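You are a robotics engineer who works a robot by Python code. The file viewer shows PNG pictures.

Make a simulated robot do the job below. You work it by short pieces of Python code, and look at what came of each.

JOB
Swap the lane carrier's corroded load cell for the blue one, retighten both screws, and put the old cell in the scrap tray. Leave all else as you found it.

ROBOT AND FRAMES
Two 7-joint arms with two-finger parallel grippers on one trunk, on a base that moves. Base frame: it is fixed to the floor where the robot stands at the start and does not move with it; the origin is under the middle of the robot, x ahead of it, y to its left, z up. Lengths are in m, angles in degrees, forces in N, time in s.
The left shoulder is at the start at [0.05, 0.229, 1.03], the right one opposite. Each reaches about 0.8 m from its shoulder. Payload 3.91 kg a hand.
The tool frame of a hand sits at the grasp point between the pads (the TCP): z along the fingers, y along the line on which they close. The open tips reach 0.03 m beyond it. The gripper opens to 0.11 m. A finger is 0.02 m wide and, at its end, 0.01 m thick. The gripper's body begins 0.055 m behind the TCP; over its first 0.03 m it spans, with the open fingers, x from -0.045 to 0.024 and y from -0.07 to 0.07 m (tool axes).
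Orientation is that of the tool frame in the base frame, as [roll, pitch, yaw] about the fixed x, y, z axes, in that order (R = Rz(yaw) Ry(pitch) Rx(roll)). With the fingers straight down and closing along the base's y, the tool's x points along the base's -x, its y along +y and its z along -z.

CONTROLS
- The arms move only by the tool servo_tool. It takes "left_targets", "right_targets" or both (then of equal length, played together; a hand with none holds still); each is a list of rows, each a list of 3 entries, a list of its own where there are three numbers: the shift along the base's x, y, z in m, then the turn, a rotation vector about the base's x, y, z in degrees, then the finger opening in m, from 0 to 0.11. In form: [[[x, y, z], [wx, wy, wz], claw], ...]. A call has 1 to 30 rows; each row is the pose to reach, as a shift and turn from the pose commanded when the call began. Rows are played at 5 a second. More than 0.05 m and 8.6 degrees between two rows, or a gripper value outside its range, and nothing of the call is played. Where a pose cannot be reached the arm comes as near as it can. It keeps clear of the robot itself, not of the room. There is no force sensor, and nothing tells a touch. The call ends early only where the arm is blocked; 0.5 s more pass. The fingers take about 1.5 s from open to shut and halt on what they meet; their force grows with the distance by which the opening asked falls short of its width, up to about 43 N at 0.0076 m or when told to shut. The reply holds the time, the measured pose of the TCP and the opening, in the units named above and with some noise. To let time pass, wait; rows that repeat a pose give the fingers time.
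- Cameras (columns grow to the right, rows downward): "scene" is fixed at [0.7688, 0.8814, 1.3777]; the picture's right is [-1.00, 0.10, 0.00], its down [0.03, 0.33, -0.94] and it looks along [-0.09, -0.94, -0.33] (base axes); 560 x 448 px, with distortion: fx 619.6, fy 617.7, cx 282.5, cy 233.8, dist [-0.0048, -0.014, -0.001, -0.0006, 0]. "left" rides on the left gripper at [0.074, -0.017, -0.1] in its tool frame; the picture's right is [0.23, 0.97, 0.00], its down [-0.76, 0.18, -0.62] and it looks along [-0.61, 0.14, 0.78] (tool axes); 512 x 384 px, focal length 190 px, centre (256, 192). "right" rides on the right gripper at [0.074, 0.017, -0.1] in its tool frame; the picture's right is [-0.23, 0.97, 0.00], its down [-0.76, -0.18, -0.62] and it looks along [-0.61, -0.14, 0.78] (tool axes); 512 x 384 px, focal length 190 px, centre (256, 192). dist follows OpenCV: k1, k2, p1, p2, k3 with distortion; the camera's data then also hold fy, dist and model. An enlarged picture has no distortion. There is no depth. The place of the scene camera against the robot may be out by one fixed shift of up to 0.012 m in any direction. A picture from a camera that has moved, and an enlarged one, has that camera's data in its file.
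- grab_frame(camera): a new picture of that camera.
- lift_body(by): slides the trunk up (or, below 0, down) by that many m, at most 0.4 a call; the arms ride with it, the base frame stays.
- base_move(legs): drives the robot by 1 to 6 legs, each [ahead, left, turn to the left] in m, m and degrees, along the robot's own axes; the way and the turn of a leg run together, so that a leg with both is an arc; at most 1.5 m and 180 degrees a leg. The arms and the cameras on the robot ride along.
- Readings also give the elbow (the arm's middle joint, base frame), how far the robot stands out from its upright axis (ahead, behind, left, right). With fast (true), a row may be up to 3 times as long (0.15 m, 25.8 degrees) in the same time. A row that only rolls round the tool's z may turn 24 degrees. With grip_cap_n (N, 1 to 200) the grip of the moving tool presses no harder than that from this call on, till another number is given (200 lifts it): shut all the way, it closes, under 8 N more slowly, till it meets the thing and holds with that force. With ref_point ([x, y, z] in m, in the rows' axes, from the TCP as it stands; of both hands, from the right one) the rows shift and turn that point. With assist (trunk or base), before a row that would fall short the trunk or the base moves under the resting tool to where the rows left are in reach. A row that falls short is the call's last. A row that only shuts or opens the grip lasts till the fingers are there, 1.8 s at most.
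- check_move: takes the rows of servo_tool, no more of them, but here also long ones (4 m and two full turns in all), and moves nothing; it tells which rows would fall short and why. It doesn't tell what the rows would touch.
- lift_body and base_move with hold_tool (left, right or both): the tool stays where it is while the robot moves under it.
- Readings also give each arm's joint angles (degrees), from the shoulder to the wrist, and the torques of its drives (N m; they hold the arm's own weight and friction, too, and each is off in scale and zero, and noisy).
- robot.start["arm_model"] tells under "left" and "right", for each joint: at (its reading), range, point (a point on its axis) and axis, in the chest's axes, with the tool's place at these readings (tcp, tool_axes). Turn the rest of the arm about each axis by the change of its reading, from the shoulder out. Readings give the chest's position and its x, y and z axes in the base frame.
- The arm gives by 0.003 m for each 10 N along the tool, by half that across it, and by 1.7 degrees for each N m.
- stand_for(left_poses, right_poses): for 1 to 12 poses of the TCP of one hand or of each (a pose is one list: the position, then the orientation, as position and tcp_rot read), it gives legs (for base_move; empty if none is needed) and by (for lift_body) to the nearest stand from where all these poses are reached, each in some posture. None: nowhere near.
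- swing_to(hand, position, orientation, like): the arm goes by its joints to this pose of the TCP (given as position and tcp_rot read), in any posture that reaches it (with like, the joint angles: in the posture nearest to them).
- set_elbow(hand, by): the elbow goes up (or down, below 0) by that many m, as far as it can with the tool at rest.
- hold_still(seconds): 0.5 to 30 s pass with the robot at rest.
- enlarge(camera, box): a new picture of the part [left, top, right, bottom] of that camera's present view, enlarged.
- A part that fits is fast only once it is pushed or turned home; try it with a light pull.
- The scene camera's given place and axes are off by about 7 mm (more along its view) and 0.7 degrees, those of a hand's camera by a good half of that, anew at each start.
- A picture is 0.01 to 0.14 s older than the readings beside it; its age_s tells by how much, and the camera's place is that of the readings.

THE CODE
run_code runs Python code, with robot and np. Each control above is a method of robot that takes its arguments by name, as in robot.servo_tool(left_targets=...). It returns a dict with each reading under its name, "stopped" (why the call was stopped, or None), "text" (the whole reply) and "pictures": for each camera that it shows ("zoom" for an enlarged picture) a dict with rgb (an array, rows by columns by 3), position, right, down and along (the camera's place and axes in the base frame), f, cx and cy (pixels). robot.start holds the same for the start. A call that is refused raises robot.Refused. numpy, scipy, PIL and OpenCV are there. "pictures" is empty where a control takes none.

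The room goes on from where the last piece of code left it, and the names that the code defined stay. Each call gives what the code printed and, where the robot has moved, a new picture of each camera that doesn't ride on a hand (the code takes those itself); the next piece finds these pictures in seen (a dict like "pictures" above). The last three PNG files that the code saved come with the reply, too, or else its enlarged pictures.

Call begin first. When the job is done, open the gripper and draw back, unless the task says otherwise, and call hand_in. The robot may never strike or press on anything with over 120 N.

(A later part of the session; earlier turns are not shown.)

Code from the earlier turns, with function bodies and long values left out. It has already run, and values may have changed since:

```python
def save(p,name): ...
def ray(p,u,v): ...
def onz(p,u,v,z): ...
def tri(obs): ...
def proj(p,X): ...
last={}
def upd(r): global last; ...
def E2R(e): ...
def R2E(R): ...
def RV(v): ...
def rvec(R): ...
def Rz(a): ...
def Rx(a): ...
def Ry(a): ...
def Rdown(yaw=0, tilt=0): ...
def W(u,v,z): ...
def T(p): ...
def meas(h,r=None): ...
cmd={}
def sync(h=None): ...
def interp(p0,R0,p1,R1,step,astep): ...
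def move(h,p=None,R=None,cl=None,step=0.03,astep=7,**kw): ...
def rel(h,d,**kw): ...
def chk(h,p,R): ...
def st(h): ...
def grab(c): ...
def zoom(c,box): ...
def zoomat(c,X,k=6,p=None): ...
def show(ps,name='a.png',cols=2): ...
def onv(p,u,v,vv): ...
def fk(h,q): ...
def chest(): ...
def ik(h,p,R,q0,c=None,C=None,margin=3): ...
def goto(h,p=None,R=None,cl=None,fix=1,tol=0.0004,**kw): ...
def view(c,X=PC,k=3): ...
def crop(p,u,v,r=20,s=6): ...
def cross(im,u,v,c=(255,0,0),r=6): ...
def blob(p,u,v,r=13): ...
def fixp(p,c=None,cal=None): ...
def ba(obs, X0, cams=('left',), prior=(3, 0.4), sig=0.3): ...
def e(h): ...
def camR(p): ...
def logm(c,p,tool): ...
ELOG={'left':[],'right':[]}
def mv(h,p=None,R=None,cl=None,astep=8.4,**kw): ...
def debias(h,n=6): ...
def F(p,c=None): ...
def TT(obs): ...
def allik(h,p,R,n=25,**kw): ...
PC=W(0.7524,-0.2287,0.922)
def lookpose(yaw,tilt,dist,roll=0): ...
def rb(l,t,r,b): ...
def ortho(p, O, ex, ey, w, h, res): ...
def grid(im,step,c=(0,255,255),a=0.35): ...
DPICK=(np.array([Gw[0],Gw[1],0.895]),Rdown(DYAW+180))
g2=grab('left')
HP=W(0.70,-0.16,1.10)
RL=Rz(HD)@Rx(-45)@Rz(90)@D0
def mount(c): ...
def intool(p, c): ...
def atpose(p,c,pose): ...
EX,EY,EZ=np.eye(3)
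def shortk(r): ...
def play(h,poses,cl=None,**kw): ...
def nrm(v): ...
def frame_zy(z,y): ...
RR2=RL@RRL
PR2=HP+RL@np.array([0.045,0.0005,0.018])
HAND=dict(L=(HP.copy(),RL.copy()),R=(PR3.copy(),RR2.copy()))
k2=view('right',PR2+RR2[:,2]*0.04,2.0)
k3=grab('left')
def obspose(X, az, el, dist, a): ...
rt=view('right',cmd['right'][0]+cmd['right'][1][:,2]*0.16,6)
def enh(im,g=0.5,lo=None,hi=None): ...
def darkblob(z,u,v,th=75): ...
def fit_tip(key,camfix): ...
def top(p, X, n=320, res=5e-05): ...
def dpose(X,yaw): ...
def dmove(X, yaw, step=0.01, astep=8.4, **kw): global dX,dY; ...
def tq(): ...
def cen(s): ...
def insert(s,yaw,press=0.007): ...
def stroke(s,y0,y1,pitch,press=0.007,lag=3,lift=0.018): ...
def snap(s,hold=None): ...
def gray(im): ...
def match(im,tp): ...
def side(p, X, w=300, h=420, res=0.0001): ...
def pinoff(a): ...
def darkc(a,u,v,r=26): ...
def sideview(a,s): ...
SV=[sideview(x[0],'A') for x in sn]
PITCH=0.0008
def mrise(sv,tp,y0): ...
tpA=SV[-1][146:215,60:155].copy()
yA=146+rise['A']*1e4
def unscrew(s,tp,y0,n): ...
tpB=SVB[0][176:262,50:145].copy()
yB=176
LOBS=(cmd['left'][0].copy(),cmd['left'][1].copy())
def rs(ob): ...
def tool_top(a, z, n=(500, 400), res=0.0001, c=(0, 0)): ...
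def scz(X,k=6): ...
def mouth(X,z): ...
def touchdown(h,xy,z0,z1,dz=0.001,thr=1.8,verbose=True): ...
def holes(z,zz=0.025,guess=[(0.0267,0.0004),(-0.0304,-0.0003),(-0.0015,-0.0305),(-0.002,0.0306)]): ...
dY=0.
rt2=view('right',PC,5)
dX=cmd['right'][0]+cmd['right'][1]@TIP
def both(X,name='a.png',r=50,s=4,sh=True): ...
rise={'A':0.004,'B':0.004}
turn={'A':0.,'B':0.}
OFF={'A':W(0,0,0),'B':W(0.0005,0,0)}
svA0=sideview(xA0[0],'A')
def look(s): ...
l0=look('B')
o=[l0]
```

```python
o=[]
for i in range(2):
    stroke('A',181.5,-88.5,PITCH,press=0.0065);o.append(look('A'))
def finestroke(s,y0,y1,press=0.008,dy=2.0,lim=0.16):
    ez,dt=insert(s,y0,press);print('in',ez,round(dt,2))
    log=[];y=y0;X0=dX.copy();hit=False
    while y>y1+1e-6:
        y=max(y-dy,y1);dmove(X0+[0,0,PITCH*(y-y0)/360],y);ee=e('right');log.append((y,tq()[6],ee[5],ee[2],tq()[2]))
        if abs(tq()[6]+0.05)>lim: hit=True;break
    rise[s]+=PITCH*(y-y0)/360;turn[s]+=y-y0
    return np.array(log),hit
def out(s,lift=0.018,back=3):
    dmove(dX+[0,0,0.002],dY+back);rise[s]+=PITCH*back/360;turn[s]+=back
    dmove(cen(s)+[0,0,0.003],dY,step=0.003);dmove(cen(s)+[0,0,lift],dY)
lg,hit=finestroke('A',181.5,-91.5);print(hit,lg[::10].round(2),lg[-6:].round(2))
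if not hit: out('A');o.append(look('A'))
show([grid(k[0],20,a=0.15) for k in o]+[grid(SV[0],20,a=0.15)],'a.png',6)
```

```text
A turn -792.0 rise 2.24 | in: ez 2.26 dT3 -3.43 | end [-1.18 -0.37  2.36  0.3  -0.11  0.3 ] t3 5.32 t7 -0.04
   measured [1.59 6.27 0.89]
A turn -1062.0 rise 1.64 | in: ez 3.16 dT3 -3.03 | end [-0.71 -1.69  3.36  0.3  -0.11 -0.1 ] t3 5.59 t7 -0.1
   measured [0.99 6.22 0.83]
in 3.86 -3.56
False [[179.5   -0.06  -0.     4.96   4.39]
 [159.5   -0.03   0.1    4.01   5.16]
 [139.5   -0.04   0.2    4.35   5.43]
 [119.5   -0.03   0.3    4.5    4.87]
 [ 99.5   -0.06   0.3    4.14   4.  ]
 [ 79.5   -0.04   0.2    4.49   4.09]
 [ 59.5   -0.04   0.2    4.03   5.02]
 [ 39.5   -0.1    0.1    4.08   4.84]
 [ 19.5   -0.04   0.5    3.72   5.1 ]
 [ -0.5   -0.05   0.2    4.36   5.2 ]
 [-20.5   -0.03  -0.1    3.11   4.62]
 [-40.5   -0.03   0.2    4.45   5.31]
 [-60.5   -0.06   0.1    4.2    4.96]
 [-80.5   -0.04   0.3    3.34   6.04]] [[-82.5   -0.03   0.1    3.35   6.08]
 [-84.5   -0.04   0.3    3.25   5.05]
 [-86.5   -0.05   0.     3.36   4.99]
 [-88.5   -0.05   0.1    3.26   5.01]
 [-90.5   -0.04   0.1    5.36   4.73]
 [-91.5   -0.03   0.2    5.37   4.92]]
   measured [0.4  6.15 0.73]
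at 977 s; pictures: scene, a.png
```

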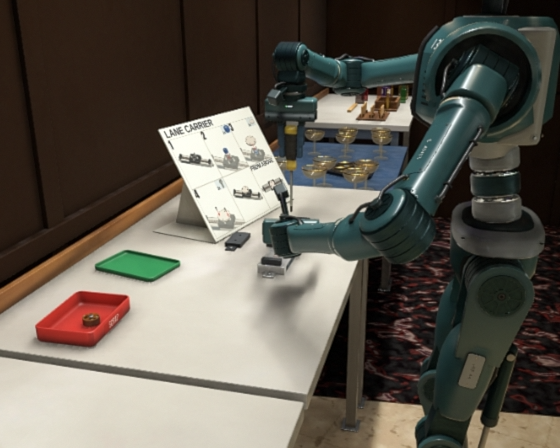

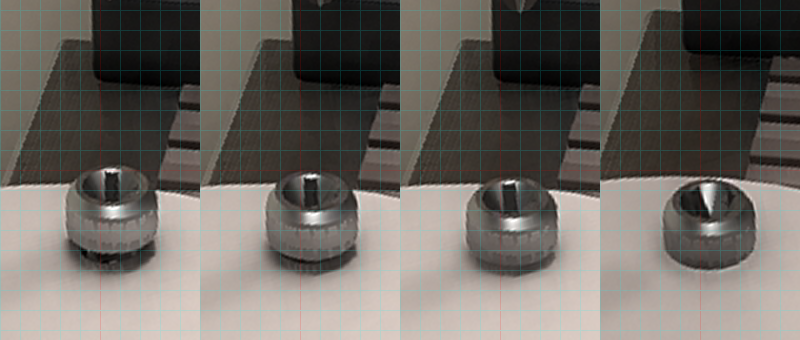

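```python
o=[]
for i in range(2):
    lg,hit=finestroke('A',181.5,-91.5);print(hit,lg[::15].round(2),lg[-6:].round(2),turn['A'],rise['A'])
    if hit: break
    out('A');o.append(look('A'))
a,b,ims=both(cen('A'),r=50,s=4,sh=False)
show([grid(k[0],20,a=0.15) for k in o]+ims,'a.png',4)
```

```text
in 4.26 -4.07
False [[179.5   -0.04   0.1    4.26   4.79]
 [149.5   -0.08   0.4    4.53   5.69]
 [119.5   -0.01   0.2    4.3    5.14]
 [ 89.5   -0.07   0.     5.16   5.02]
 [ 59.5   -0.04   0.4    3.93   5.58]
 [ 29.5   -0.04   0.3    3.7    5.67]
 [ -0.5   -0.05   0.1    3.36   5.56]
 [-30.5   -0.06   0.2    3.53   5.62]
 [-60.5   -0.05   0.2    3.8    5.41]
 [-90.5   -0.02  -0.1    4.16   5.05]] [[-82.5   -0.04   0.1    4.05   5.07]
 [-84.5   -0.03   0.2    4.35   5.56]
 [-86.5   -0.07   0.2    4.36   5.74]
 [-88.5   -0.06   0.2    4.36   5.54]
 [-90.5   -0.02  -0.1    4.16   5.05]
 [-91.5   -0.07   0.1    4.17   5.44]] -1605.0 0.00043333333333333407
   measured [-0.22  6.19  0.61]
in 7.26 -4.65
False [[179.5   -0.03   0.2    7.66   3.45]
 [149.5   -0.04   0.1    7.13   2.77]
 [119.5   -0.04   0.3    6.5    3.71]
 [ 89.5   -0.05   0.1    7.46   3.23]
 [ 59.5   -0.06  -0.     7.33   3.73]
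 [ 29.5   -0.05   0.1    6.6    3.66]
 [ -0.5   -0.05   0.2    4.26   5.8 ]
 [-30.5   -0.01   0.1    4.73   5.83]
 [-60.5    0.04   0.2    5.1    6.62]
 [-90.5    0.11   0.5    4.46   6.68]] [[-82.5    0.06   0.4    4.45   5.88]
 [-84.5    0.05   0.4    4.45   6.54]
 [-86.5    0.06   0.4    4.46   6.62]
 [-88.5    0.08   0.3    4.46   6.65]
 [-90.5    0.11   0.5    4.46   6.68]
 [-91.5    0.1    0.1    4.47   6.66]] -1875.0 -0.00016666666666666598
   measured [-5.03  6.83  0.56]
at 1133 s; pictures: scene, a.png
```

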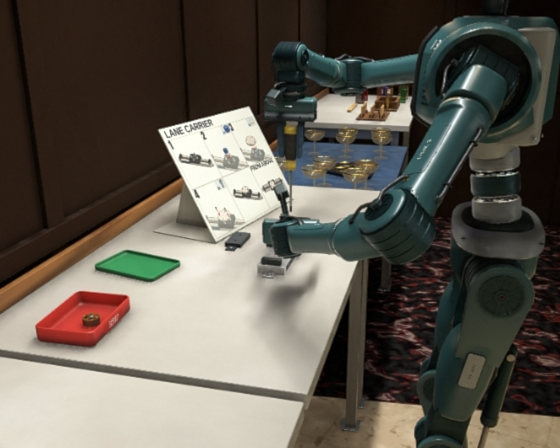

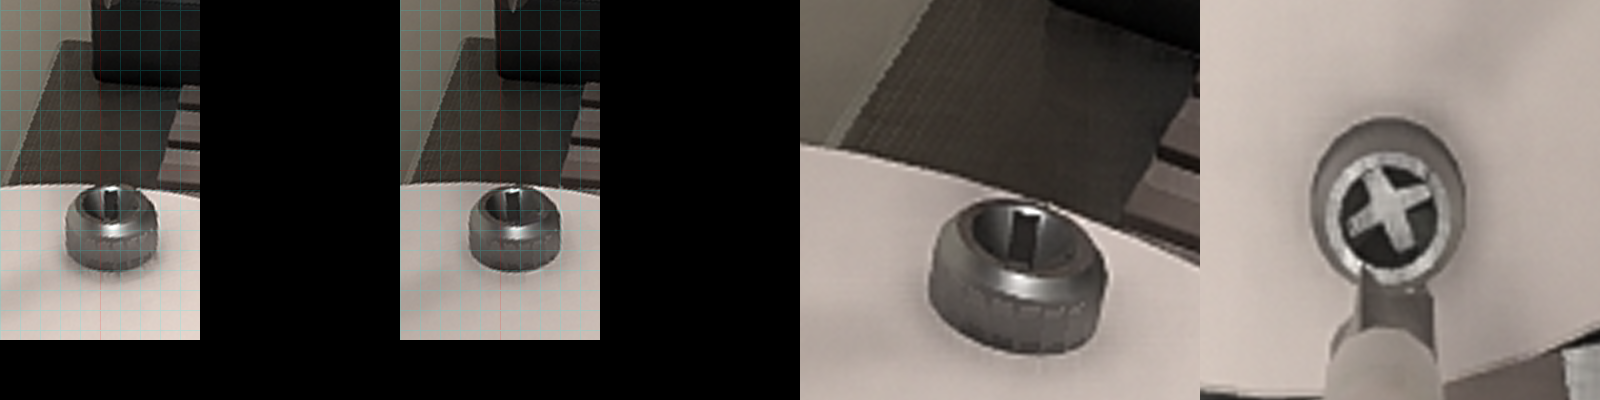

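```python
print(lg[80:].round(2)[::2].tolist())
rise['A']=0.0
dmove(cen('A')+[0,0,0.03],dY);dmove(cen('A')+[0,0,0.03],110)
pl=grab('left');zb=zoomat('left',dX+[0,0,0.005],6,pl)
dmove(cen('A')+[0,0,0.03],181.5)
x=snap('A')
tipnow=view('right',cmd['right'][0]+cmd['right'][1][:,2]*0.16,6)
show([grid(top(F(x[1]),cen('A')-[0,0,0.001],400,0.00004),50,a=0.2),enh(crop(zb,256,200,r=66,s=3),0.6,hi=130),enh(crop(tipnow,264,195,r=40,s=5)),enh(crop(rt,264,195,r=40,s=5))],'a.png',2)
```

```text
[[19.5, -0.05, 0.1, 3.62, 6.88], [15.5, -0.06, -0.0, 3.63, 6.88], [11.5, -0.07, -0.0, 4.54, 6.09], [7.5, -0.1, -0.0, 4.55, 6.11], [3.5, -0.04, 0.2, 4.26, 5.95], [-0.5, -0.05, 0.2, 4.26, 5.8], [-4.5, -0.04, 0.1, 4.27, 6.5], [-8.5, -0.04, 0.1, 3.38, 6.35], [-12.5, -0.01, -0.0, 3.39, 6.19], [-16.5, 0.0, -0.0, 4.1, 5.96], [-20.5, 0.01, 0.3, 3.61, 5.51], [-24.5, 0.01, 0.1, 4.62, 5.35], [-28.5, -0.03, 0.1, 4.73, 5.07], [-32.5, 0.0, 0.2, 4.14, 6.53], [-36.5, 0.01, 0.3, 4.34, 6.33], [-40.5, 0.04, 0.2, 4.35, 5.93], [-44.5, 0.03, -0.1, 3.76, 6.32], [-48.5, 0.03, 0.2, 3.67, 5.67], [-52.5, 0.04, 0.4, 4.68, 5.74], [-56.5, 0.06, 0.3, 4.69, 6.49], [-60.5, 0.04, 0.2, 5.1, 6.62], [-64.5, 0.03, 0.3, 5.11, 6.22], [-68.5, 0.06, 0.1, 5.12, 6.69], [-72.5, 0.05, 0.4, 5.12, 6.6], [-76.5, 0.05, 0.5, 4.13, 6.54], [-80.5, 0.06, 0.4, 3.64, 5.78], [-84.5, 0.05, 0.4, 4.45, 6.54], [-88.5, 0.08, 0.3, 4.46, 6.65], [-91.5, 0.1, 0.1, 4.47, 6.66]]
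at 1141 s; pictures: scene, a.png
```

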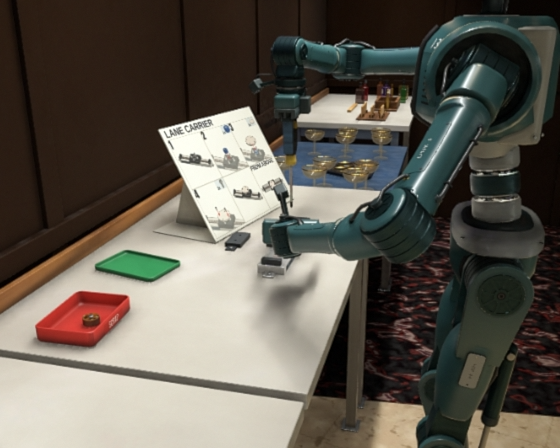

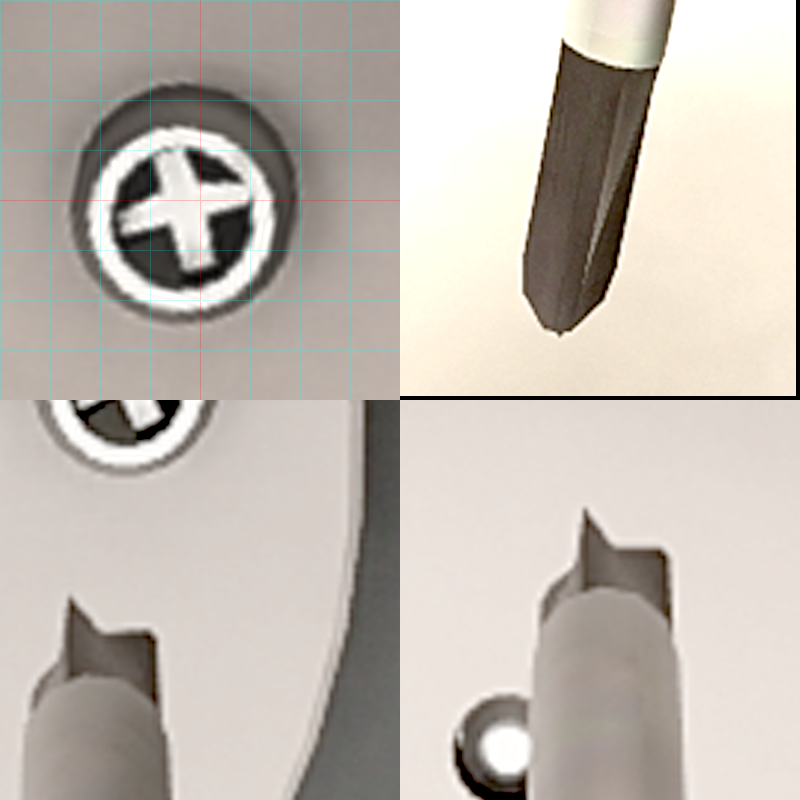

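```python
ims=[grid(ortho(intool(z,'right'),np.array([0,0,0.158]),EY,-EX,360,360,0.00006),1/0.06*2,a=0.2) for z in (rt,rt2,tipnow)]
show(ims,'a.png',3);print(last['right_finger_gap'])
```

```text
0.0289
at 1141 s; pictures: a.png
```

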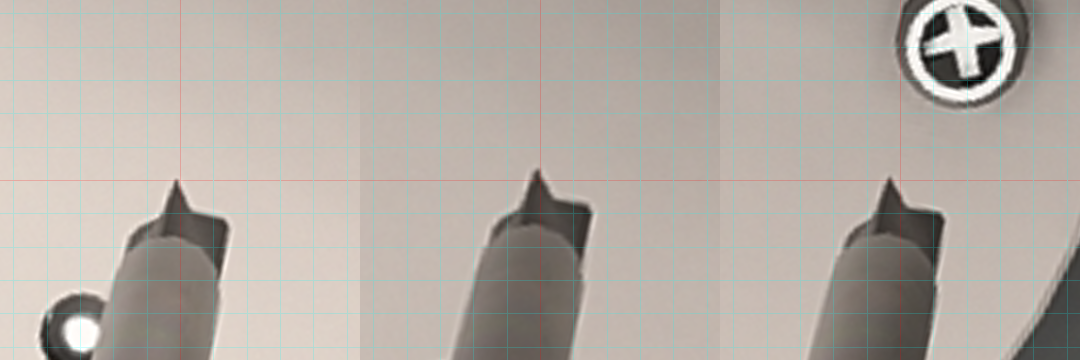

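```python
TIP=np.array([-0.0021,-0.0006,0.160]);dX=cmd['right'][0]+cmd['right'][1]@TIP
ez,dt=insert('A',190,0.007);print(ez,dt)
a,b,ims0=both(cen('A'),r=50,s=4,sh=False)
def tighten(s,y1,lim,press=0.0095,dy=2.0):
    dmove(cen(s)-[0,0,press],dY,step=0.002);z0=e('right')[2];log=[];y=dY
    while y>y1+1e-6:
        y=max(y-dy,y1);dmove(dX,y);ee=e('right');log.append((y,tq()[6]+0.05,ee[5],ee[2]))
        if tq()[6]+0.05>lim or ee[2]>z0+2.2: break
    return np.array(log)
if ez<4.6:
    lg=tighten('A',100,0.35);print(lg.round(2).tolist())
a,b,ims=both(cen('A'),r=50,s=4,sh=False);show(ims0+ims)
```

```text
4.2 -2.130000000000001
[[188.0, 0.03, -0.0, 4.2], [186.0, 0.02, 0.2, 4.2], [184.0, 0.02, 0.3, 4.2], [182.0, 0.03, 0.3, 4.2], [180.0, 0.07, -0.0, 4.2], [178.0, 0.12, 0.3, 4.2], [176.0, 0.14, 0.5, 4.2], [174.0, 0.13, 0.4, 4.2], [172.0, 0.15, 0.5, 4.2], [170.0, 0.14, 0.3, 5.9], [168.0, 0.16, 0.6, 5.9], [166.0, 0.11, 0.1, 5.9], [164.0, 0.14, 0.4, 5.0], [162.0, 0.1, 0.2, 4.5], [160.0, 0.16, 0.5, 4.5], [158.0, 0.15, 0.5, 4.5], [156.0, 0.18, 0.4, 4.5], [154.0, 0.17, 0.4, 4.5], [152.0, 0.2, 0.6, 4.5], [150.0, 0.16, 0.4, 5.4], [148.0, 0.21, 0.8, 5.4], [146.0, 0.16, 0.4, 6.4], [144.0, 0.15, 0.7, 6.4], [142.0, 0.17, 0.6, 6.4], [140.0, 0.22, 0.4, 5.0], [138.0, 0.2, 0.5, 5.0], [136.0, 0.21, 0.6, 5.0], [134.0, 0.15, 0.3, 5.0], [132.0, 0.21, 0.6, 5.0], [130.0, 0.15, 0.4, 5.0], [128.0, 0.14, 0.4, 5.0], [126.0, 0.22, 0.5, 5.0], [124.0, 0.21, 0.6, 5.0], [122.0, 0.22, 0.6, 5.0], [120.0, 0.21, 0.5, 5.0], [118.0, 0.23, 0.5, 5.4], [116.0, 0.21, 0.4, 5.3], [114.0, 0.23, 0.6, 5.7], [112.0, 0.22, 0.5, 5.7], [110.0, 0.22, 0.4, 6.4], [108.0, 0.26, 0.7, 6.4], [106.0, 0.24, 0.5, 6.4], [104.0, 0.24, 0.5, 6.4], [102.0, 0.27, 0.4, 6.3], [100.0, 0.27, 0.6, 6.4]]
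at 1168 s; pictures: scene, a.png
```

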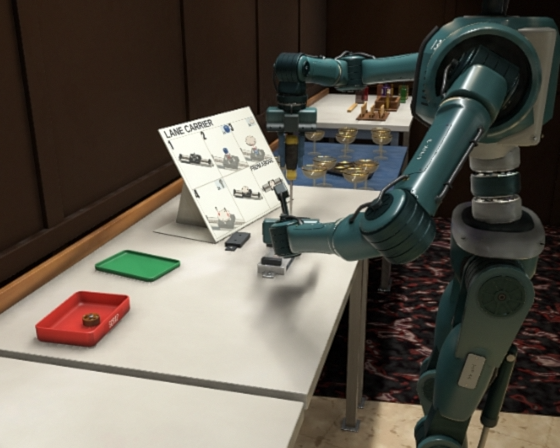

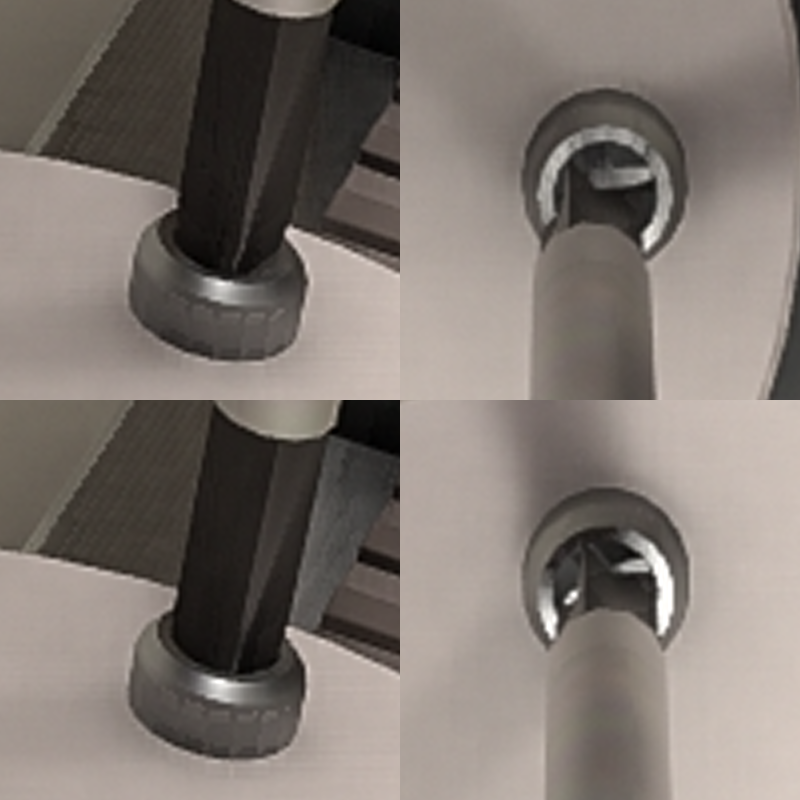

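```python
log=[];y=dY
for k in range(22):
    y+=2;dmove(dX,y);ee=e('right');log.append((y,tq()[6],ee[5],ee[2]))
print(np.array(log).round(2).tolist())
```

```text
[[102.0, -0.07, -0.1, 6.4], [104.0, -0.12, -0.1, 6.3], [106.0, -0.12, -0.2, 3.4], [108.0, -0.1, -0.3, 5.4], [110.0, -0.11, -0.4, 6.1], [112.0, -0.13, -0.6, 6.1], [114.0, -0.18, -0.2, 5.5], [116.0, -0.11, -0.4, 6.4], [118.0, -0.12, -0.4, 5.6], [120.0, -0.25, -0.7, 5.6], [122.0, -0.27, -0.4, 5.6], [124.0, -0.29, -0.5, 5.6], [126.0, -0.28, -0.7, 5.6], [128.0, -0.27, -0.7, 5.7], [130.0, -0.25, -0.2, 5.7], [132.0, -0.21, -0.5, 5.6], [134.0, -0.25, -0.7, 5.6], [136.0, -0.23, -0.5, 5.6], [138.0, -0.24, -0.6, 5.6], [140.0, -0.25, -0.5, 5.6], [142.0, -0.24, -0.7, 5.6], [144.0, -0.24, -0.5, 5.6]]
at 1178 s; pictures: scene
```

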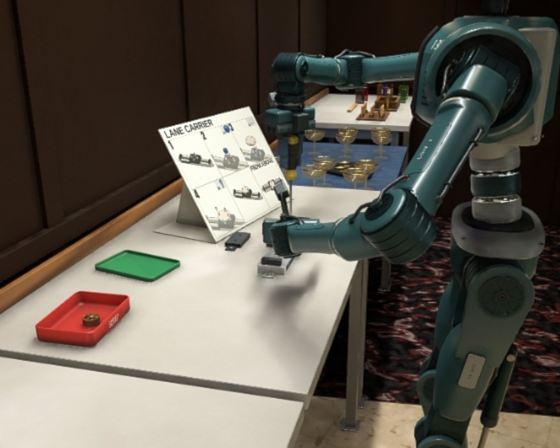

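```python
lg=tighten('A',102,0.33,dy=3);print(lg.round(2).tolist())
dmove(dX+[0,0,0.002],dY+8);dmove(cen('A')+[0,0,0.003],dY,step=0.003);dmove(cen('A')+[0,0,0.022],dY)
dmove(cen('A')+[0,0,0.022],181.5)
xa=snap('A');sva=sideview(xa[0],'A')
dmove(cen('B')+[0,0,0.022],181.5);xb=snap('B')
show([grid(top(F(xa[1]),cen('A')-[0,0,0.001],340,0.00005),40,a=0.2),grid(top(F(xb[1]),cen('B')-[0,0,0.001],340,0.00005),40,a=0.2),grid(sva,20,a=0.15)],'a.png',3)
```

```text
[[141.0, 0.03, 0.4, 5.6], [138.0, 0.05, 0.2, 4.7], [135.0, 0.04, 0.2, 5.2], [132.0, 0.14, 0.4, 5.2], [129.0, 0.19, 0.7, 5.6], [126.0, 0.2, 0.3, 5.3], [123.0, 0.23, 0.8, 5.3], [120.0, 0.2, 0.6, 5.3], [117.0, 0.22, 0.6, 4.6], [114.0, 0.25, 0.6, 4.6], [111.0, 0.26, 0.5, 4.6], [108.0, 0.25, 0.5, 5.9], [105.0, 0.24, 0.7, 5.0], [102.0, 0.26, 0.6, 5.0]]
at 1192 s; pictures: scene, a.png
```

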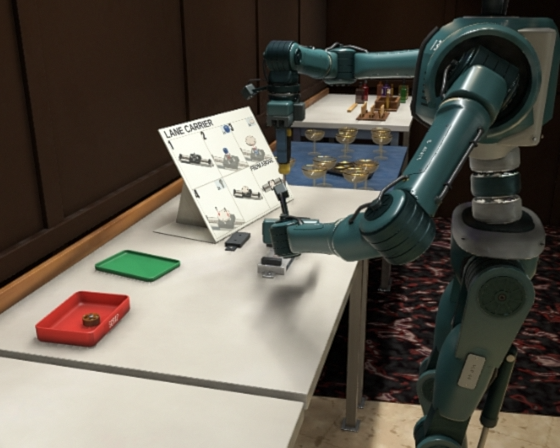

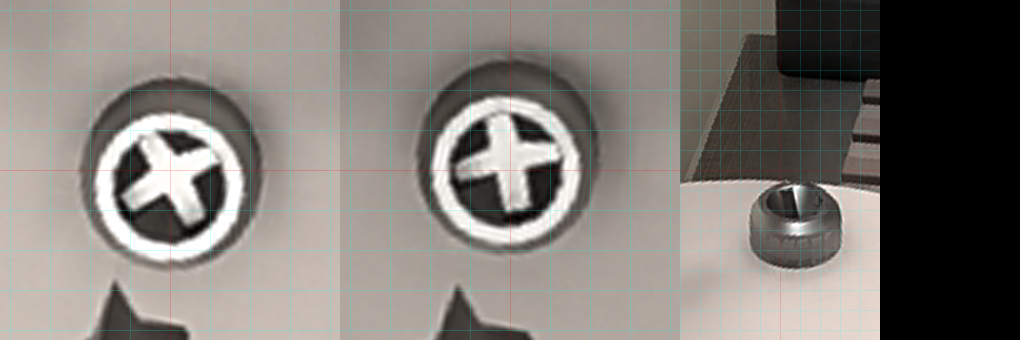

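```python
lg,hit=finestroke('B',186.5,-88.5,press=0.007,dy=5,lim=0.1);print(hit,lg[::6].round(2).tolist(),turn['B'],rise['B'])
if not hit:
    out('B',lift=0.022,back=6);dmove(dX,181.5);l=look('B')
    show([grid(l[0],20,a=0.15),l[1]])
```

```text
in 3.81 -1.02
False [[181.5, -0.06, 0.3, 3.82, 7.05], [151.5, -0.03, 0.2, 3.59, 5.88], [121.5, -0.05, 0.0, 3.55, 7.45], [91.5, -0.05, 0.2, 2.22, 6.41], [61.5, -0.04, 0.1, 3.59, 6.75], [31.5, -0.03, 0.1, 3.05, 6.71], [1.5, -0.04, -0.1, 3.12, 6.88], [-28.5, -0.04, -0.1, 1.79, 6.93], [-58.5, -0.06, -0.1, 3.15, 8.46], [-88.5, -0.03, 0.3, 2.12, 8.56]] -1629.0 0.0003800000000000008
   measured [0.58 5.49 0.93]
at 1237 s; pictures: scene, a.png
```

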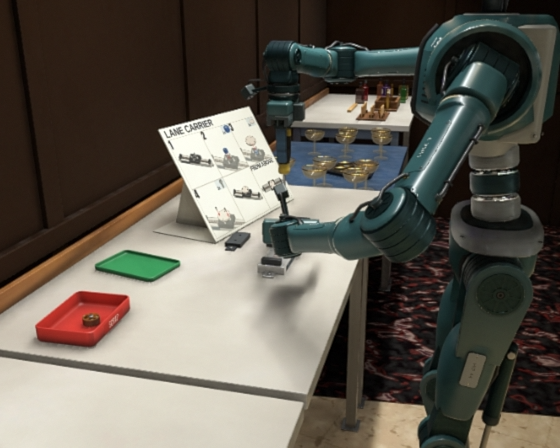

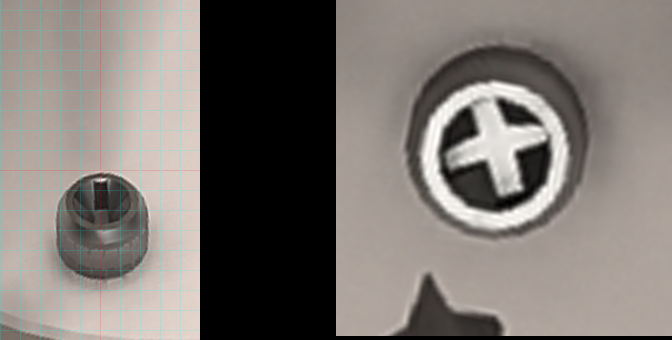

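```python
ez,dt=insert('B',190,0.008);print(ez,dt)
lg,hit=None,None
if ez<5.5:
    log=[];y=190;X0=dX.copy()
    while y>-88:
        y-=3;dmove(X0+[0,0,max(PITCH*(y-190)/360,-0.0004)],y);ee=e('right');log.append((y,tq()[6]+0.05,ee[5],ee[2]))
        if tq()[6]+0.05>0.23: break
    print(np.array(log).round(2)[::2].tolist())
a,b,ims=both(cen('B'),r=50,s=4)
```

```text
3.31 -2.3199999999999994
[[187.0, -0.03, 0.3, 3.31], [181.0, -0.02, 0.3, 3.33], [175.0, 0.01, -0.1, 4.54], [169.0, 0.0, 0.1, 3.45], [163.0, -0.01, 0.1, 4.17], [157.0, -0.05, -0.0, 4.18], [151.0, 0.0, 0.0, 4.19], [145.0, 0.02, -0.1, 4.21], [139.0, 0.01, -0.1, 4.22], [133.0, 0.04, 0.0, 3.53], [127.0, -0.02, -0.2, 3.75], [121.0, 0.02, -0.1, 3.46], [115.0, -0.04, 0.0, 4.37], [109.0, -0.07, 0.0, 4.39], [103.0, 0.0, 0.0, 4.4], [97.0, 0.02, 0.1, 3.51], [91.0, 0.0, 0.0, 4.03], [85.0, -0.01, 0.0, 4.04], [79.0, 0.01, -0.1, 4.05], [73.0, 0.02, -0.1, 4.47], [67.0, -0.02, 0.2, 4.48], [61.0, 0.01, 0.1, 4.79], [55.0, 0.01, -0.1, 4.41], [49.0, 0.05, 0.0, 4.42], [43.0, 0.02, 0.0, 3.43], [37.0, 0.03, 0.1, 3.55], [31.0, 0.03, -0.0, 3.56], [25.0, 0.03, 0.2, 3.47], [19.0, 0.0, 0.2, 2.99], [13.0, 0.03, -0.0, 3.0], [7.0, 0.05, 0.3, 3.71], [1.0, 0.07, 0.4, 3.31], [-5.0, 0.04, 0.3, 4.21], [-11.0, 0.06, 0.4, 4.31], [-17.0, 0.08, 0.5, 3.81], [-23.0, 0.09, 0.5, 3.71], [-29.0, 0.1, 0.2, 3.71], [-35.0, 0.12, -0.0, 3.71], [-41.0, 0.13, 0.2, 3.71], [-47.0, 0.09, 0.4, 3.71], [-53.0, 0.13, 0.3, 3.01], [-59.0, 0.13, 0.5, 3.81], [-65.0, 0.11, 0.3, 3.51], [-71.0, 0.12, 0.1, 3.11], [-77.0, 0.13, 0.4, 3.11], [-83.0, 0.17, 0.3, 2.81], [-89.0, 0.16, 0.4, 3.31]]
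at 1290 s; pictures: scene, a.png
```

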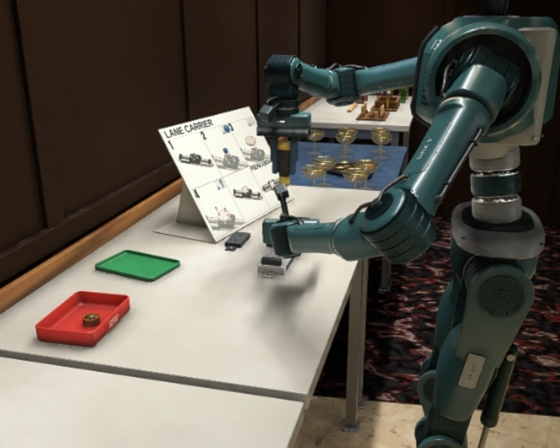

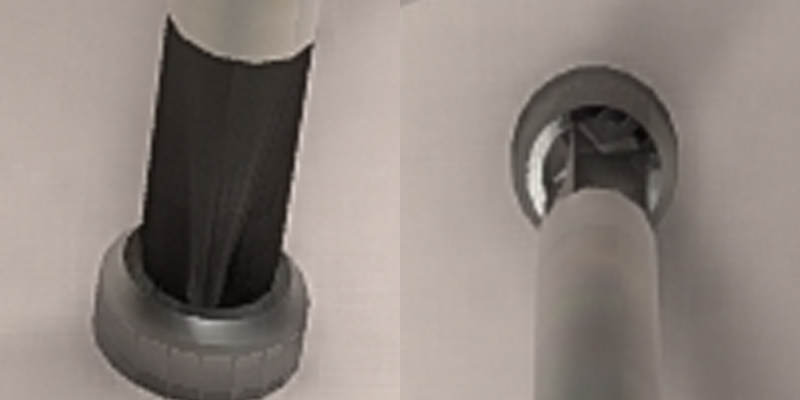

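```python
rise['B']=0.0
out('B',lift=0.006,back=9)
ez,dt=insert('B',100,0.007);print(ez,dt)
if ez<4.6:
    lg=tighten('B',43,0.29,dy=3,press=0.0095);print(lg.round(2).tolist())
a,b,ims=both(cen('B'),r=56,s=4)
```

```text
6.38 -3.2800000000000002
at 1300 s; pictures: scene, a.png
```

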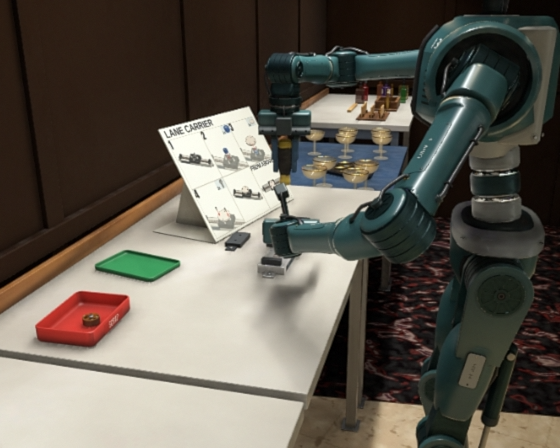

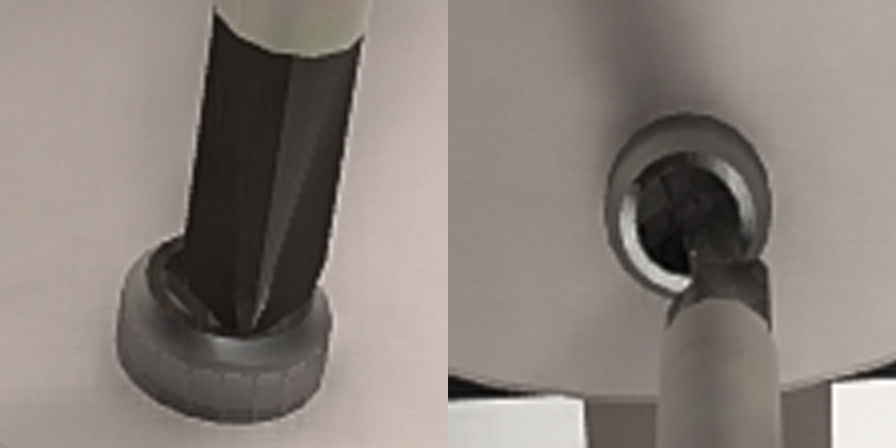

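```python
dmove(cen('B')+[0,0,0.003],dY,step=0.003);dmove(cen('B')+[0,0,0.02],dY);st('right')
tip3=view('right',cmd['right'][0]+cmd['right'][1][:,2]*0.165,6)
ims=[grid(ortho(intool(z,'right'),np.array([0,0,0.158]),EY,-EX,360,360,0.00006),1/0.06*2,a=0.2) for z in (rt,tipnow,tip3)]
ims.append(grid(ortho(intool(tip3,'right'),np.array([0,0,0.180]),EY,-EX,360,360,0.00006),1/0.06*2,a=0.2))
show(ims,'a.png',4)
```

```text
right T [ 0.7523 -0.1989  1.1103] err mm [-0.1958  1.8672  3.28  ] rot err [-0.1   0.02 -0.1 ] gap 0.0289 q [85.7, 14.7, -81.9, 94.4, 86.3, -97.3, -20.5]
at 1302 s; pictures: scene, a.png
```

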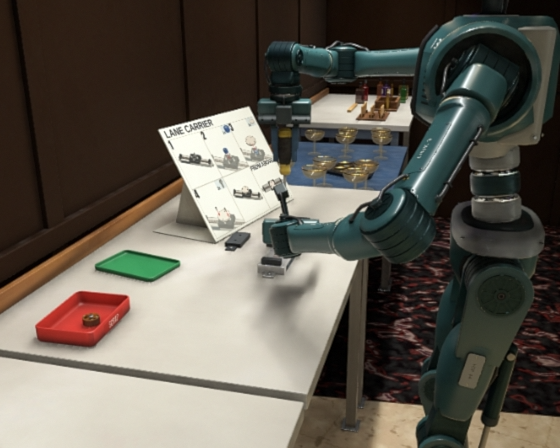

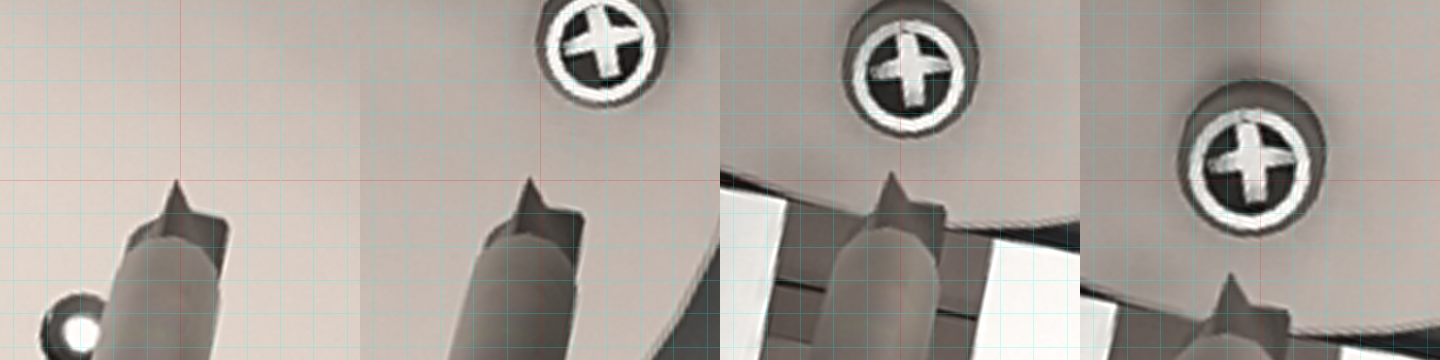

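```python
ELOG['right'].clear()
for h in (0.018,0.016,0.014,0.012,0.010,0.008):
    dmove(cen('B')+[0,0,h],dY);ELOG['right'].append(e('right'))
E=np.array(ELOG['right']);print(E.mean(0),E.std(0))
cmd['right']=(cmd['right'][0]+W(*E.mean(0)[:3])/1000,cmd['right'][1]);dX=cmd['right'][0]+cmd['right'][1]@TIP
dmove(cen('B')+[0,0,0.004],101);dmove(cen('B'),101,step=0.002);st('right')
a,b,ims=both(cen('B'),r=50,s=5)
```

```text
[-1.5883  2.0767  2.6967 -0.1133  0.0467 -0.1   ] [0.4795 0.8903 0.4059 0.0094 0.0471 0.    ]
right T [ 0.7527 -0.2004  1.087 ] err mm [-0.3305  0.3832 -0.02  ] rot err [-0.01 -0.1  -0.1 ] gap 0.0289 q [83.5, 15.1, -83.4, 94.5, 84.1, -95.3, -21.9]
at 1306 s; pictures: scene, a.png
```

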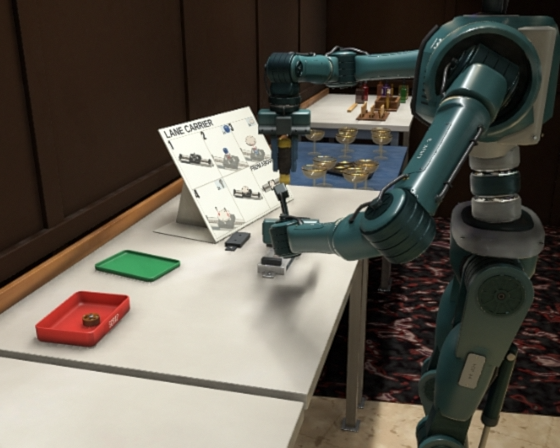

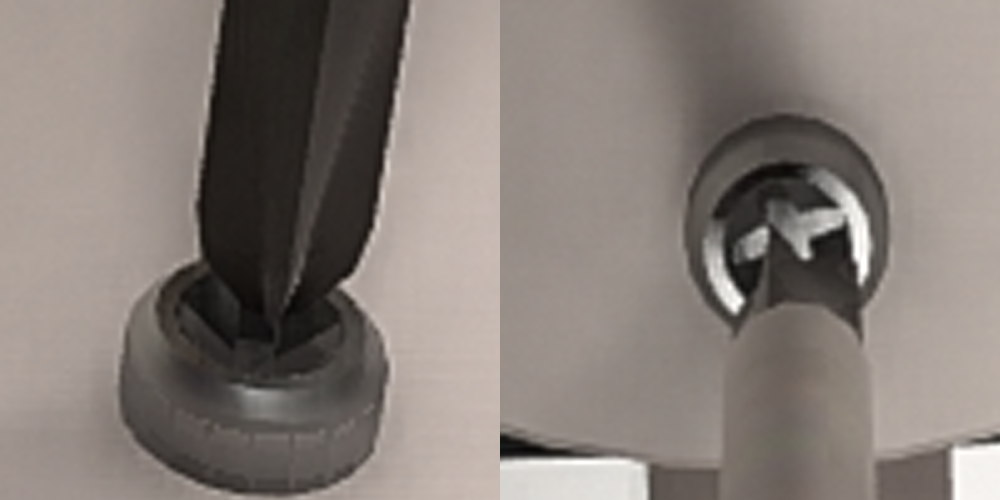

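```python
OFF['B']=OFF['B']+W(0.0003,0,0)
dmove(cen('B')-[0,0,0.007],102,step=0.002);ez=e('right')[2];print(ez,tq())
a,b,ims0=both(cen('B'),r=50,s=4,sh=False)
if ez<4.3:
    lg=tighten('B',42,0.29,dy=3,press=0.009);print(lg.round(2).tolist())
a,b,ims=both(cen('B'),r=50,s=4,sh=False);show(ims0+ims)
```

```text
2.28 [ 8.82 -0.26  5.75  0.47 -0.24  0.12 -0.12]
[[99.0, 0.08, 0.1, 5.88], [96.0, 0.03, 0.3, 5.88], [93.0, 0.02, 0.4, 4.18], [90.0, 0.21, 0.7, 4.08], [87.0, 0.15, 0.6, 4.68], [84.0, 0.19, 0.5, 4.58], [81.0, 0.22, 0.5, 5.88], [78.0, 0.21, 0.5, 5.88], [75.0, 0.22, 0.4, 4.38], [72.0, 0.22, 0.3, 4.38], [69.0, 0.23, 0.6, 4.38], [66.0, 0.24, 0.6, 4.38], [63.0, 0.2, 0.6, 4.38], [60.0, 0.21, 0.5, 4.38], [57.0, 0.23, 0.5, 4.38], [54.0, 0.23, 0.4, 4.38], [51.0, 0.24, 0.6, 3.28], [48.0, 0.16, 0.6, 3.28], [45.0, 0.27, 0.6, 3.28], [42.0, 0.24, 0.6, 4.38]]
at 1319 s; pictures: scene, a.png
```

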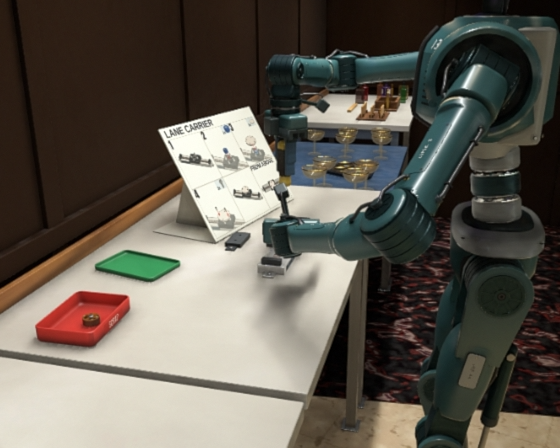

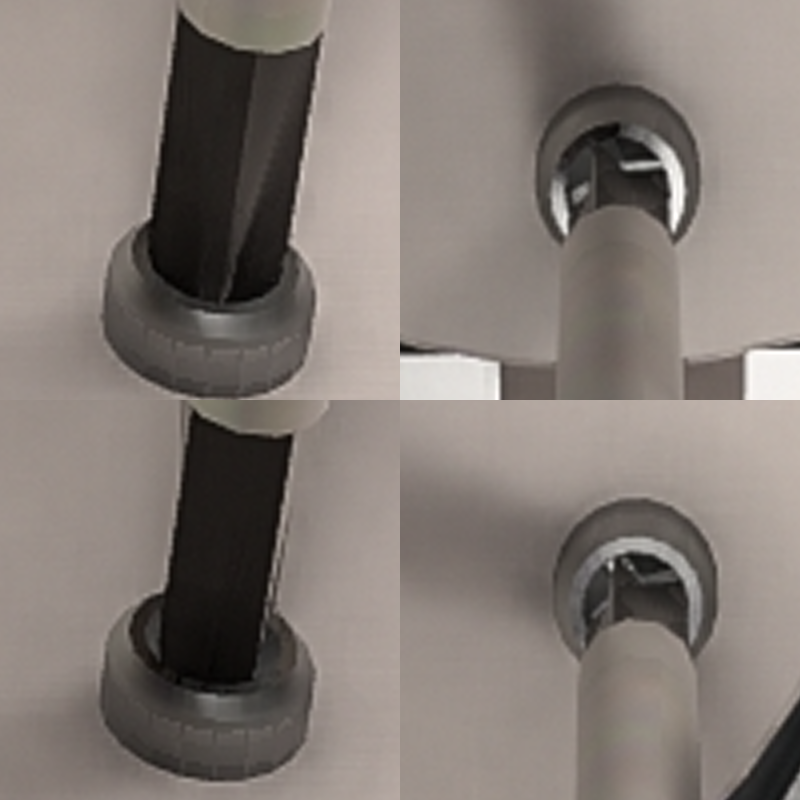

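```python
out('B',lift=0.03,back=8)
dmove(W(0.7525,-0.228,0.985),181.5)
fin=view('right',PC,4);fl=view('left',PC,5)
show([fl,grid(top(F(fin),PC+[0,0,0.002],500,0.0002),50,a=0.1)])
```

```text
at 1325 s; pictures: scene, a.png
```

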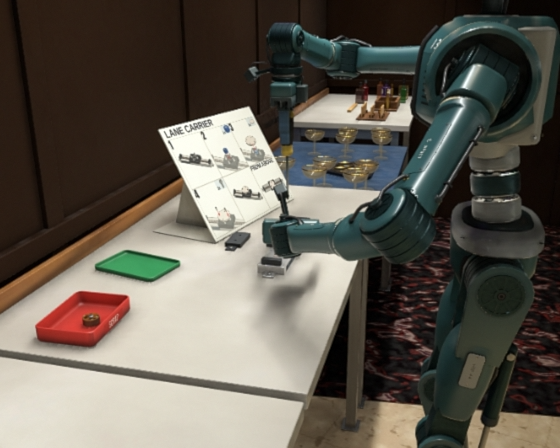

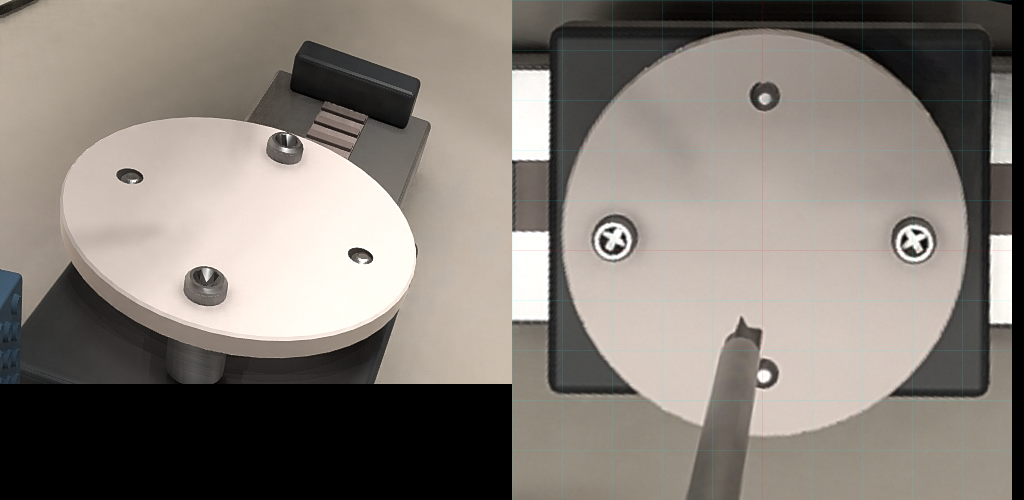

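```python
mv('left',LOBS[0]+W(0,0.04,0.09),cl=0.06,step=0.02)
mv('left',HP-RL[:,2]*0.16,RL)
dmove(W(0.73,-0.26,1.01),0,step=0.02)
ELOG['right'].clear();ELOG['left'].clear()
mv('right',HAND['R'][0],HAND['R'][1],step=0.015)
for d in (0.012,0.009,0.006,0.003,0): mv('right',HAND['R'][0]-HAND['R'][1][:,2]*d)
debias('right',6);mv('right',*HAND['R'])
for d in (0.12,0.11,0.10,0.09,0.08,0.07): mv('left',HP-RL[:,2]*d)
debias('left',6);mv('left',HP-RL[:,2]*0.05,RL,step=0.01);st('left');st('right')
k4=grab('left');k5=view('right',PR2+RR2[:,2]*0.04,2.0)
show([k3,k4,k2,k5])
```

```text
debias right 6 [ 0.28  0.33 -0.18 -0.1  -0.02  0.13] [0.81 0.67 0.51 0.06 0.05 0.2 ]
debias left 6 [-0.18 -1.56 -1.31  0.1  -0.02 -0.21] [0.71 0.76 0.73 0.   0.03 0.01]
left T [ 0.6994 -0.1232  1.1357] err mm [-0.0638  1.5998  0.3447] rot err [ 0.07 -0.1  -0.13] gap 0.06 q [72.4, 55.0, -72.3, 122.3, -76.1, 57.5, -29.9]
right T [ 0.6992 -0.2054  1.118 ] err mm [ 0.9135 -0.0087 -0.0939] rot err [-0.07  0.06  0.18] gap 0.0289 q [62.0, 37.6, -62.9, 119.8, 85.8, -67.7, 70.0]
at 1344 s; pictures: scene, a.png
```

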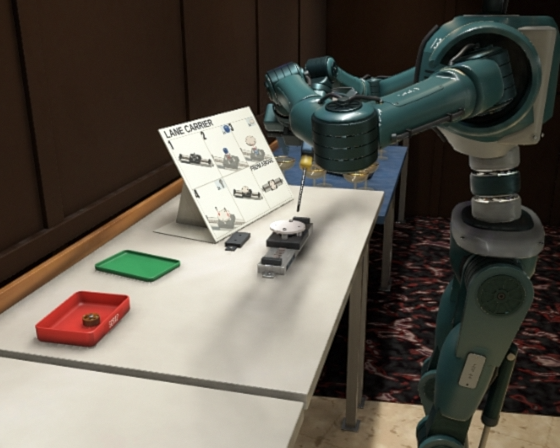

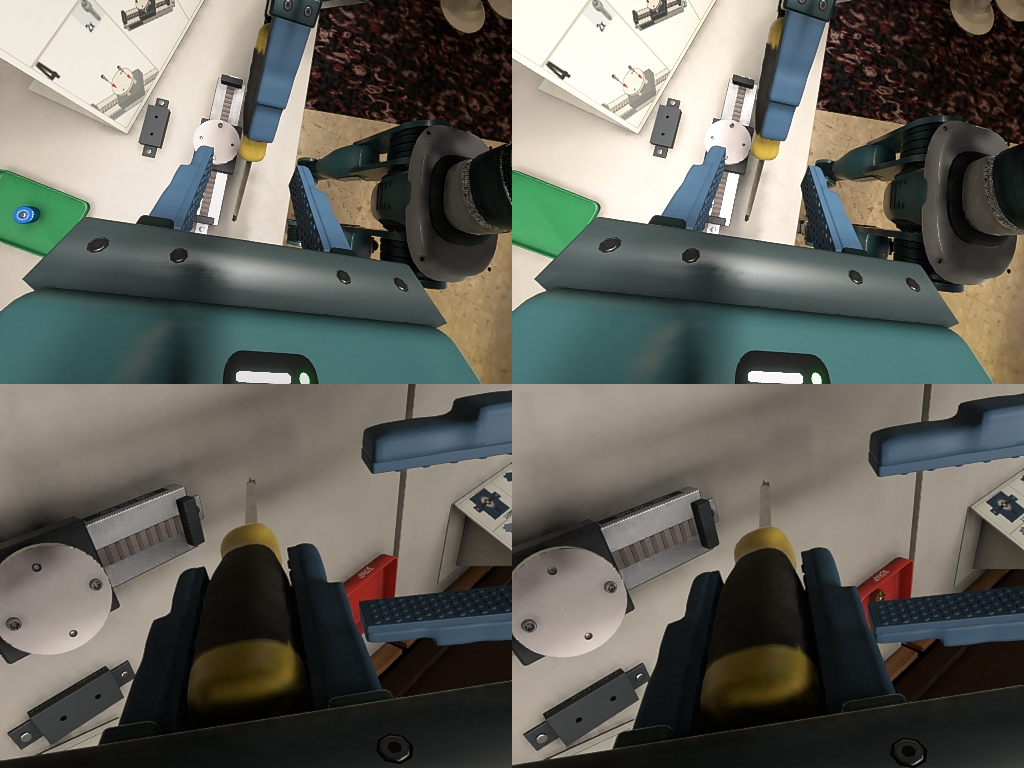

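```python
mv('left',HP,RL,step=0.008,cl=0.05)
mv('left',cl=0.032);mv('left',cl=0.0,grip_cap_n=200);upd(robot.hold_still(seconds=0.6));st('left')
k6=view('right',PR2+RR2[:,2]*0.04,2.0)
if 0.022<last['left_finger_gap']<0.029:
    mv('right',cl=0.06);upd(robot.hold_still(seconds=0.6))
    mv('right',HAND['R'][0]-RR2[:,2]*0.12,step=0.012)
st('left');k7=grab('left')
show([k6,k7,g2])
```

```text
left T [ 0.7003 -0.1588  1.1002] err mm [0.7216 1.0682 0.2   ] rot err [0.02 0.07 0.03] gap 0.0265 q [69.6, 48.7, -76.2, 120.8, -84.6, 53.5, -25.4]
left T [ 0.7002 -0.1591  1.0999] err mm [ 0.5216  0.7682 -0.1   ] rot err [0.14 0.1  0.16] gap 0.0265 q [69.6, 48.7, -76.2, 120.9, -84.9, 53.4, -25.0]
at 1352 s; pictures: scene, a.png
```

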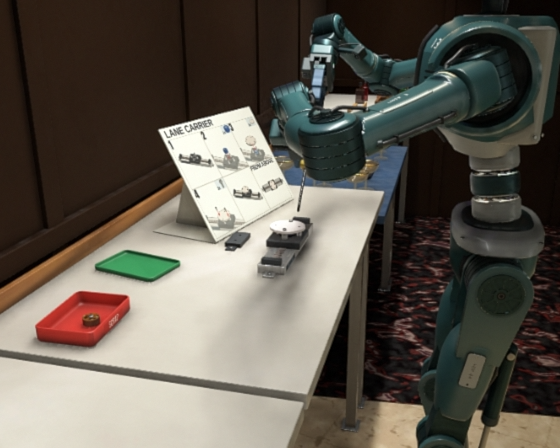

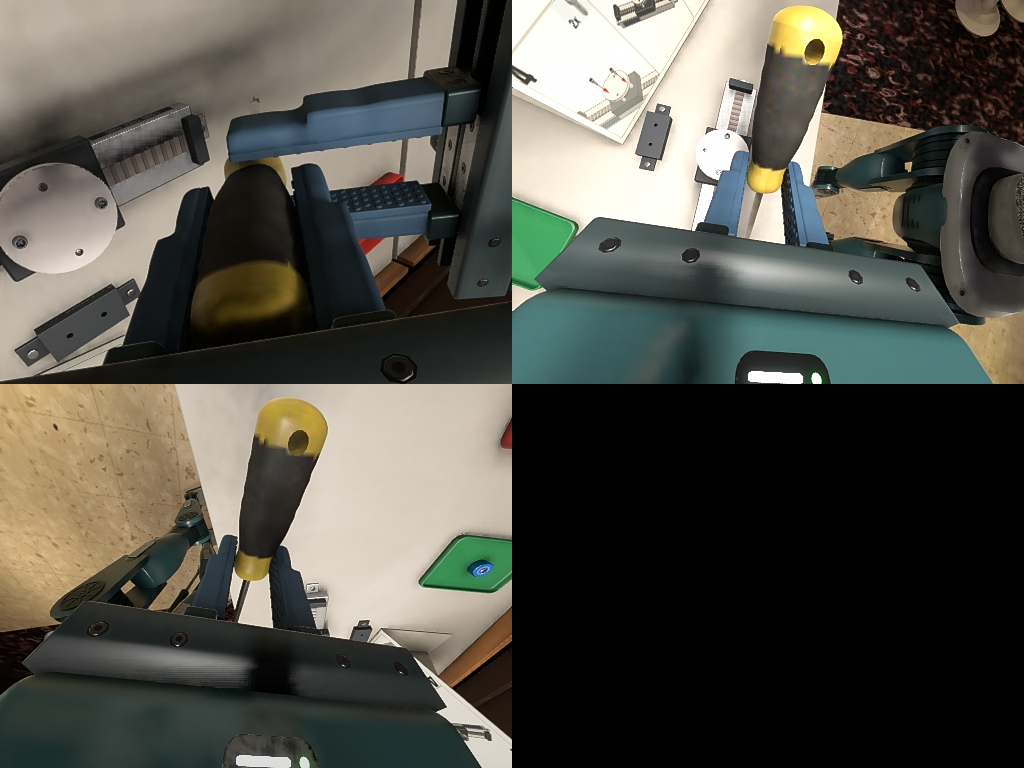

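```python
mv('right',W(0.68,-0.48,1.20),Rdown(0),cl=0.06)
mv('left',W(0.70,-0.03,1.10),Rdown(90))
mv('left',W(0.69,0.05,1.10),Rdown(170))
mv('left',DPICK[0]+[0,0,0.14],DPICK[1])
mv('left',DPICK[0]+[0,0,0.03],step=0.015);mv('left',DPICK[0]+[0,0,0.008],step=0.005);st('left')
zc=touchdown('left',DPICK[0],0.901,0.891,thr=1.7);print(zc)
show([zoom('scene',[245,275,338,350]),grab('left')])
```

```text
left T [0.6664 0.1299 0.9022] err mm [ 0.585   1.1034 -0.8   ] rot err [-0.2  -0.09  0.1 ] gap 0.0265 q [56.7, 71.8, -89.7, 114.2, -113.7, 66.2, 116.9]
0.901 [ 0.12  1.42 -1.1 ] [8.04, 4.02, 5.65, 1.56]
0.9 [ 0.03  1.39 -0.1 ] [8.49, 4.28, 5.62, 1.86]
0.899 [ 1.06 -0.05 -1.  ] [8.7, 4.54, 5.89, 1.84]
0.898 [1.03 0.05 0.  ] [8.01, 3.99, 5.61, 1.42]
0.897 [0.08 0.03 0.7 ] [8.22, 3.94, 5.56, 1.62]
0.896 [0.08 0.03 1.6 ] [8.17, 3.67, 5.57, 1.52]
0.895 [-0.38  1.35  0.3 ] [8.18, 3.82, 5.62, 1.19]
0.894 [-0.26  1.29  1.2 ] [7.65, 3.79, 5.02, 1.32]
0.893 [-0.26  1.29  2.1 ] [6.8, 3.24, 4.77, 0.68]
0.893
at 1368 s; pictures: scene, a.png
```

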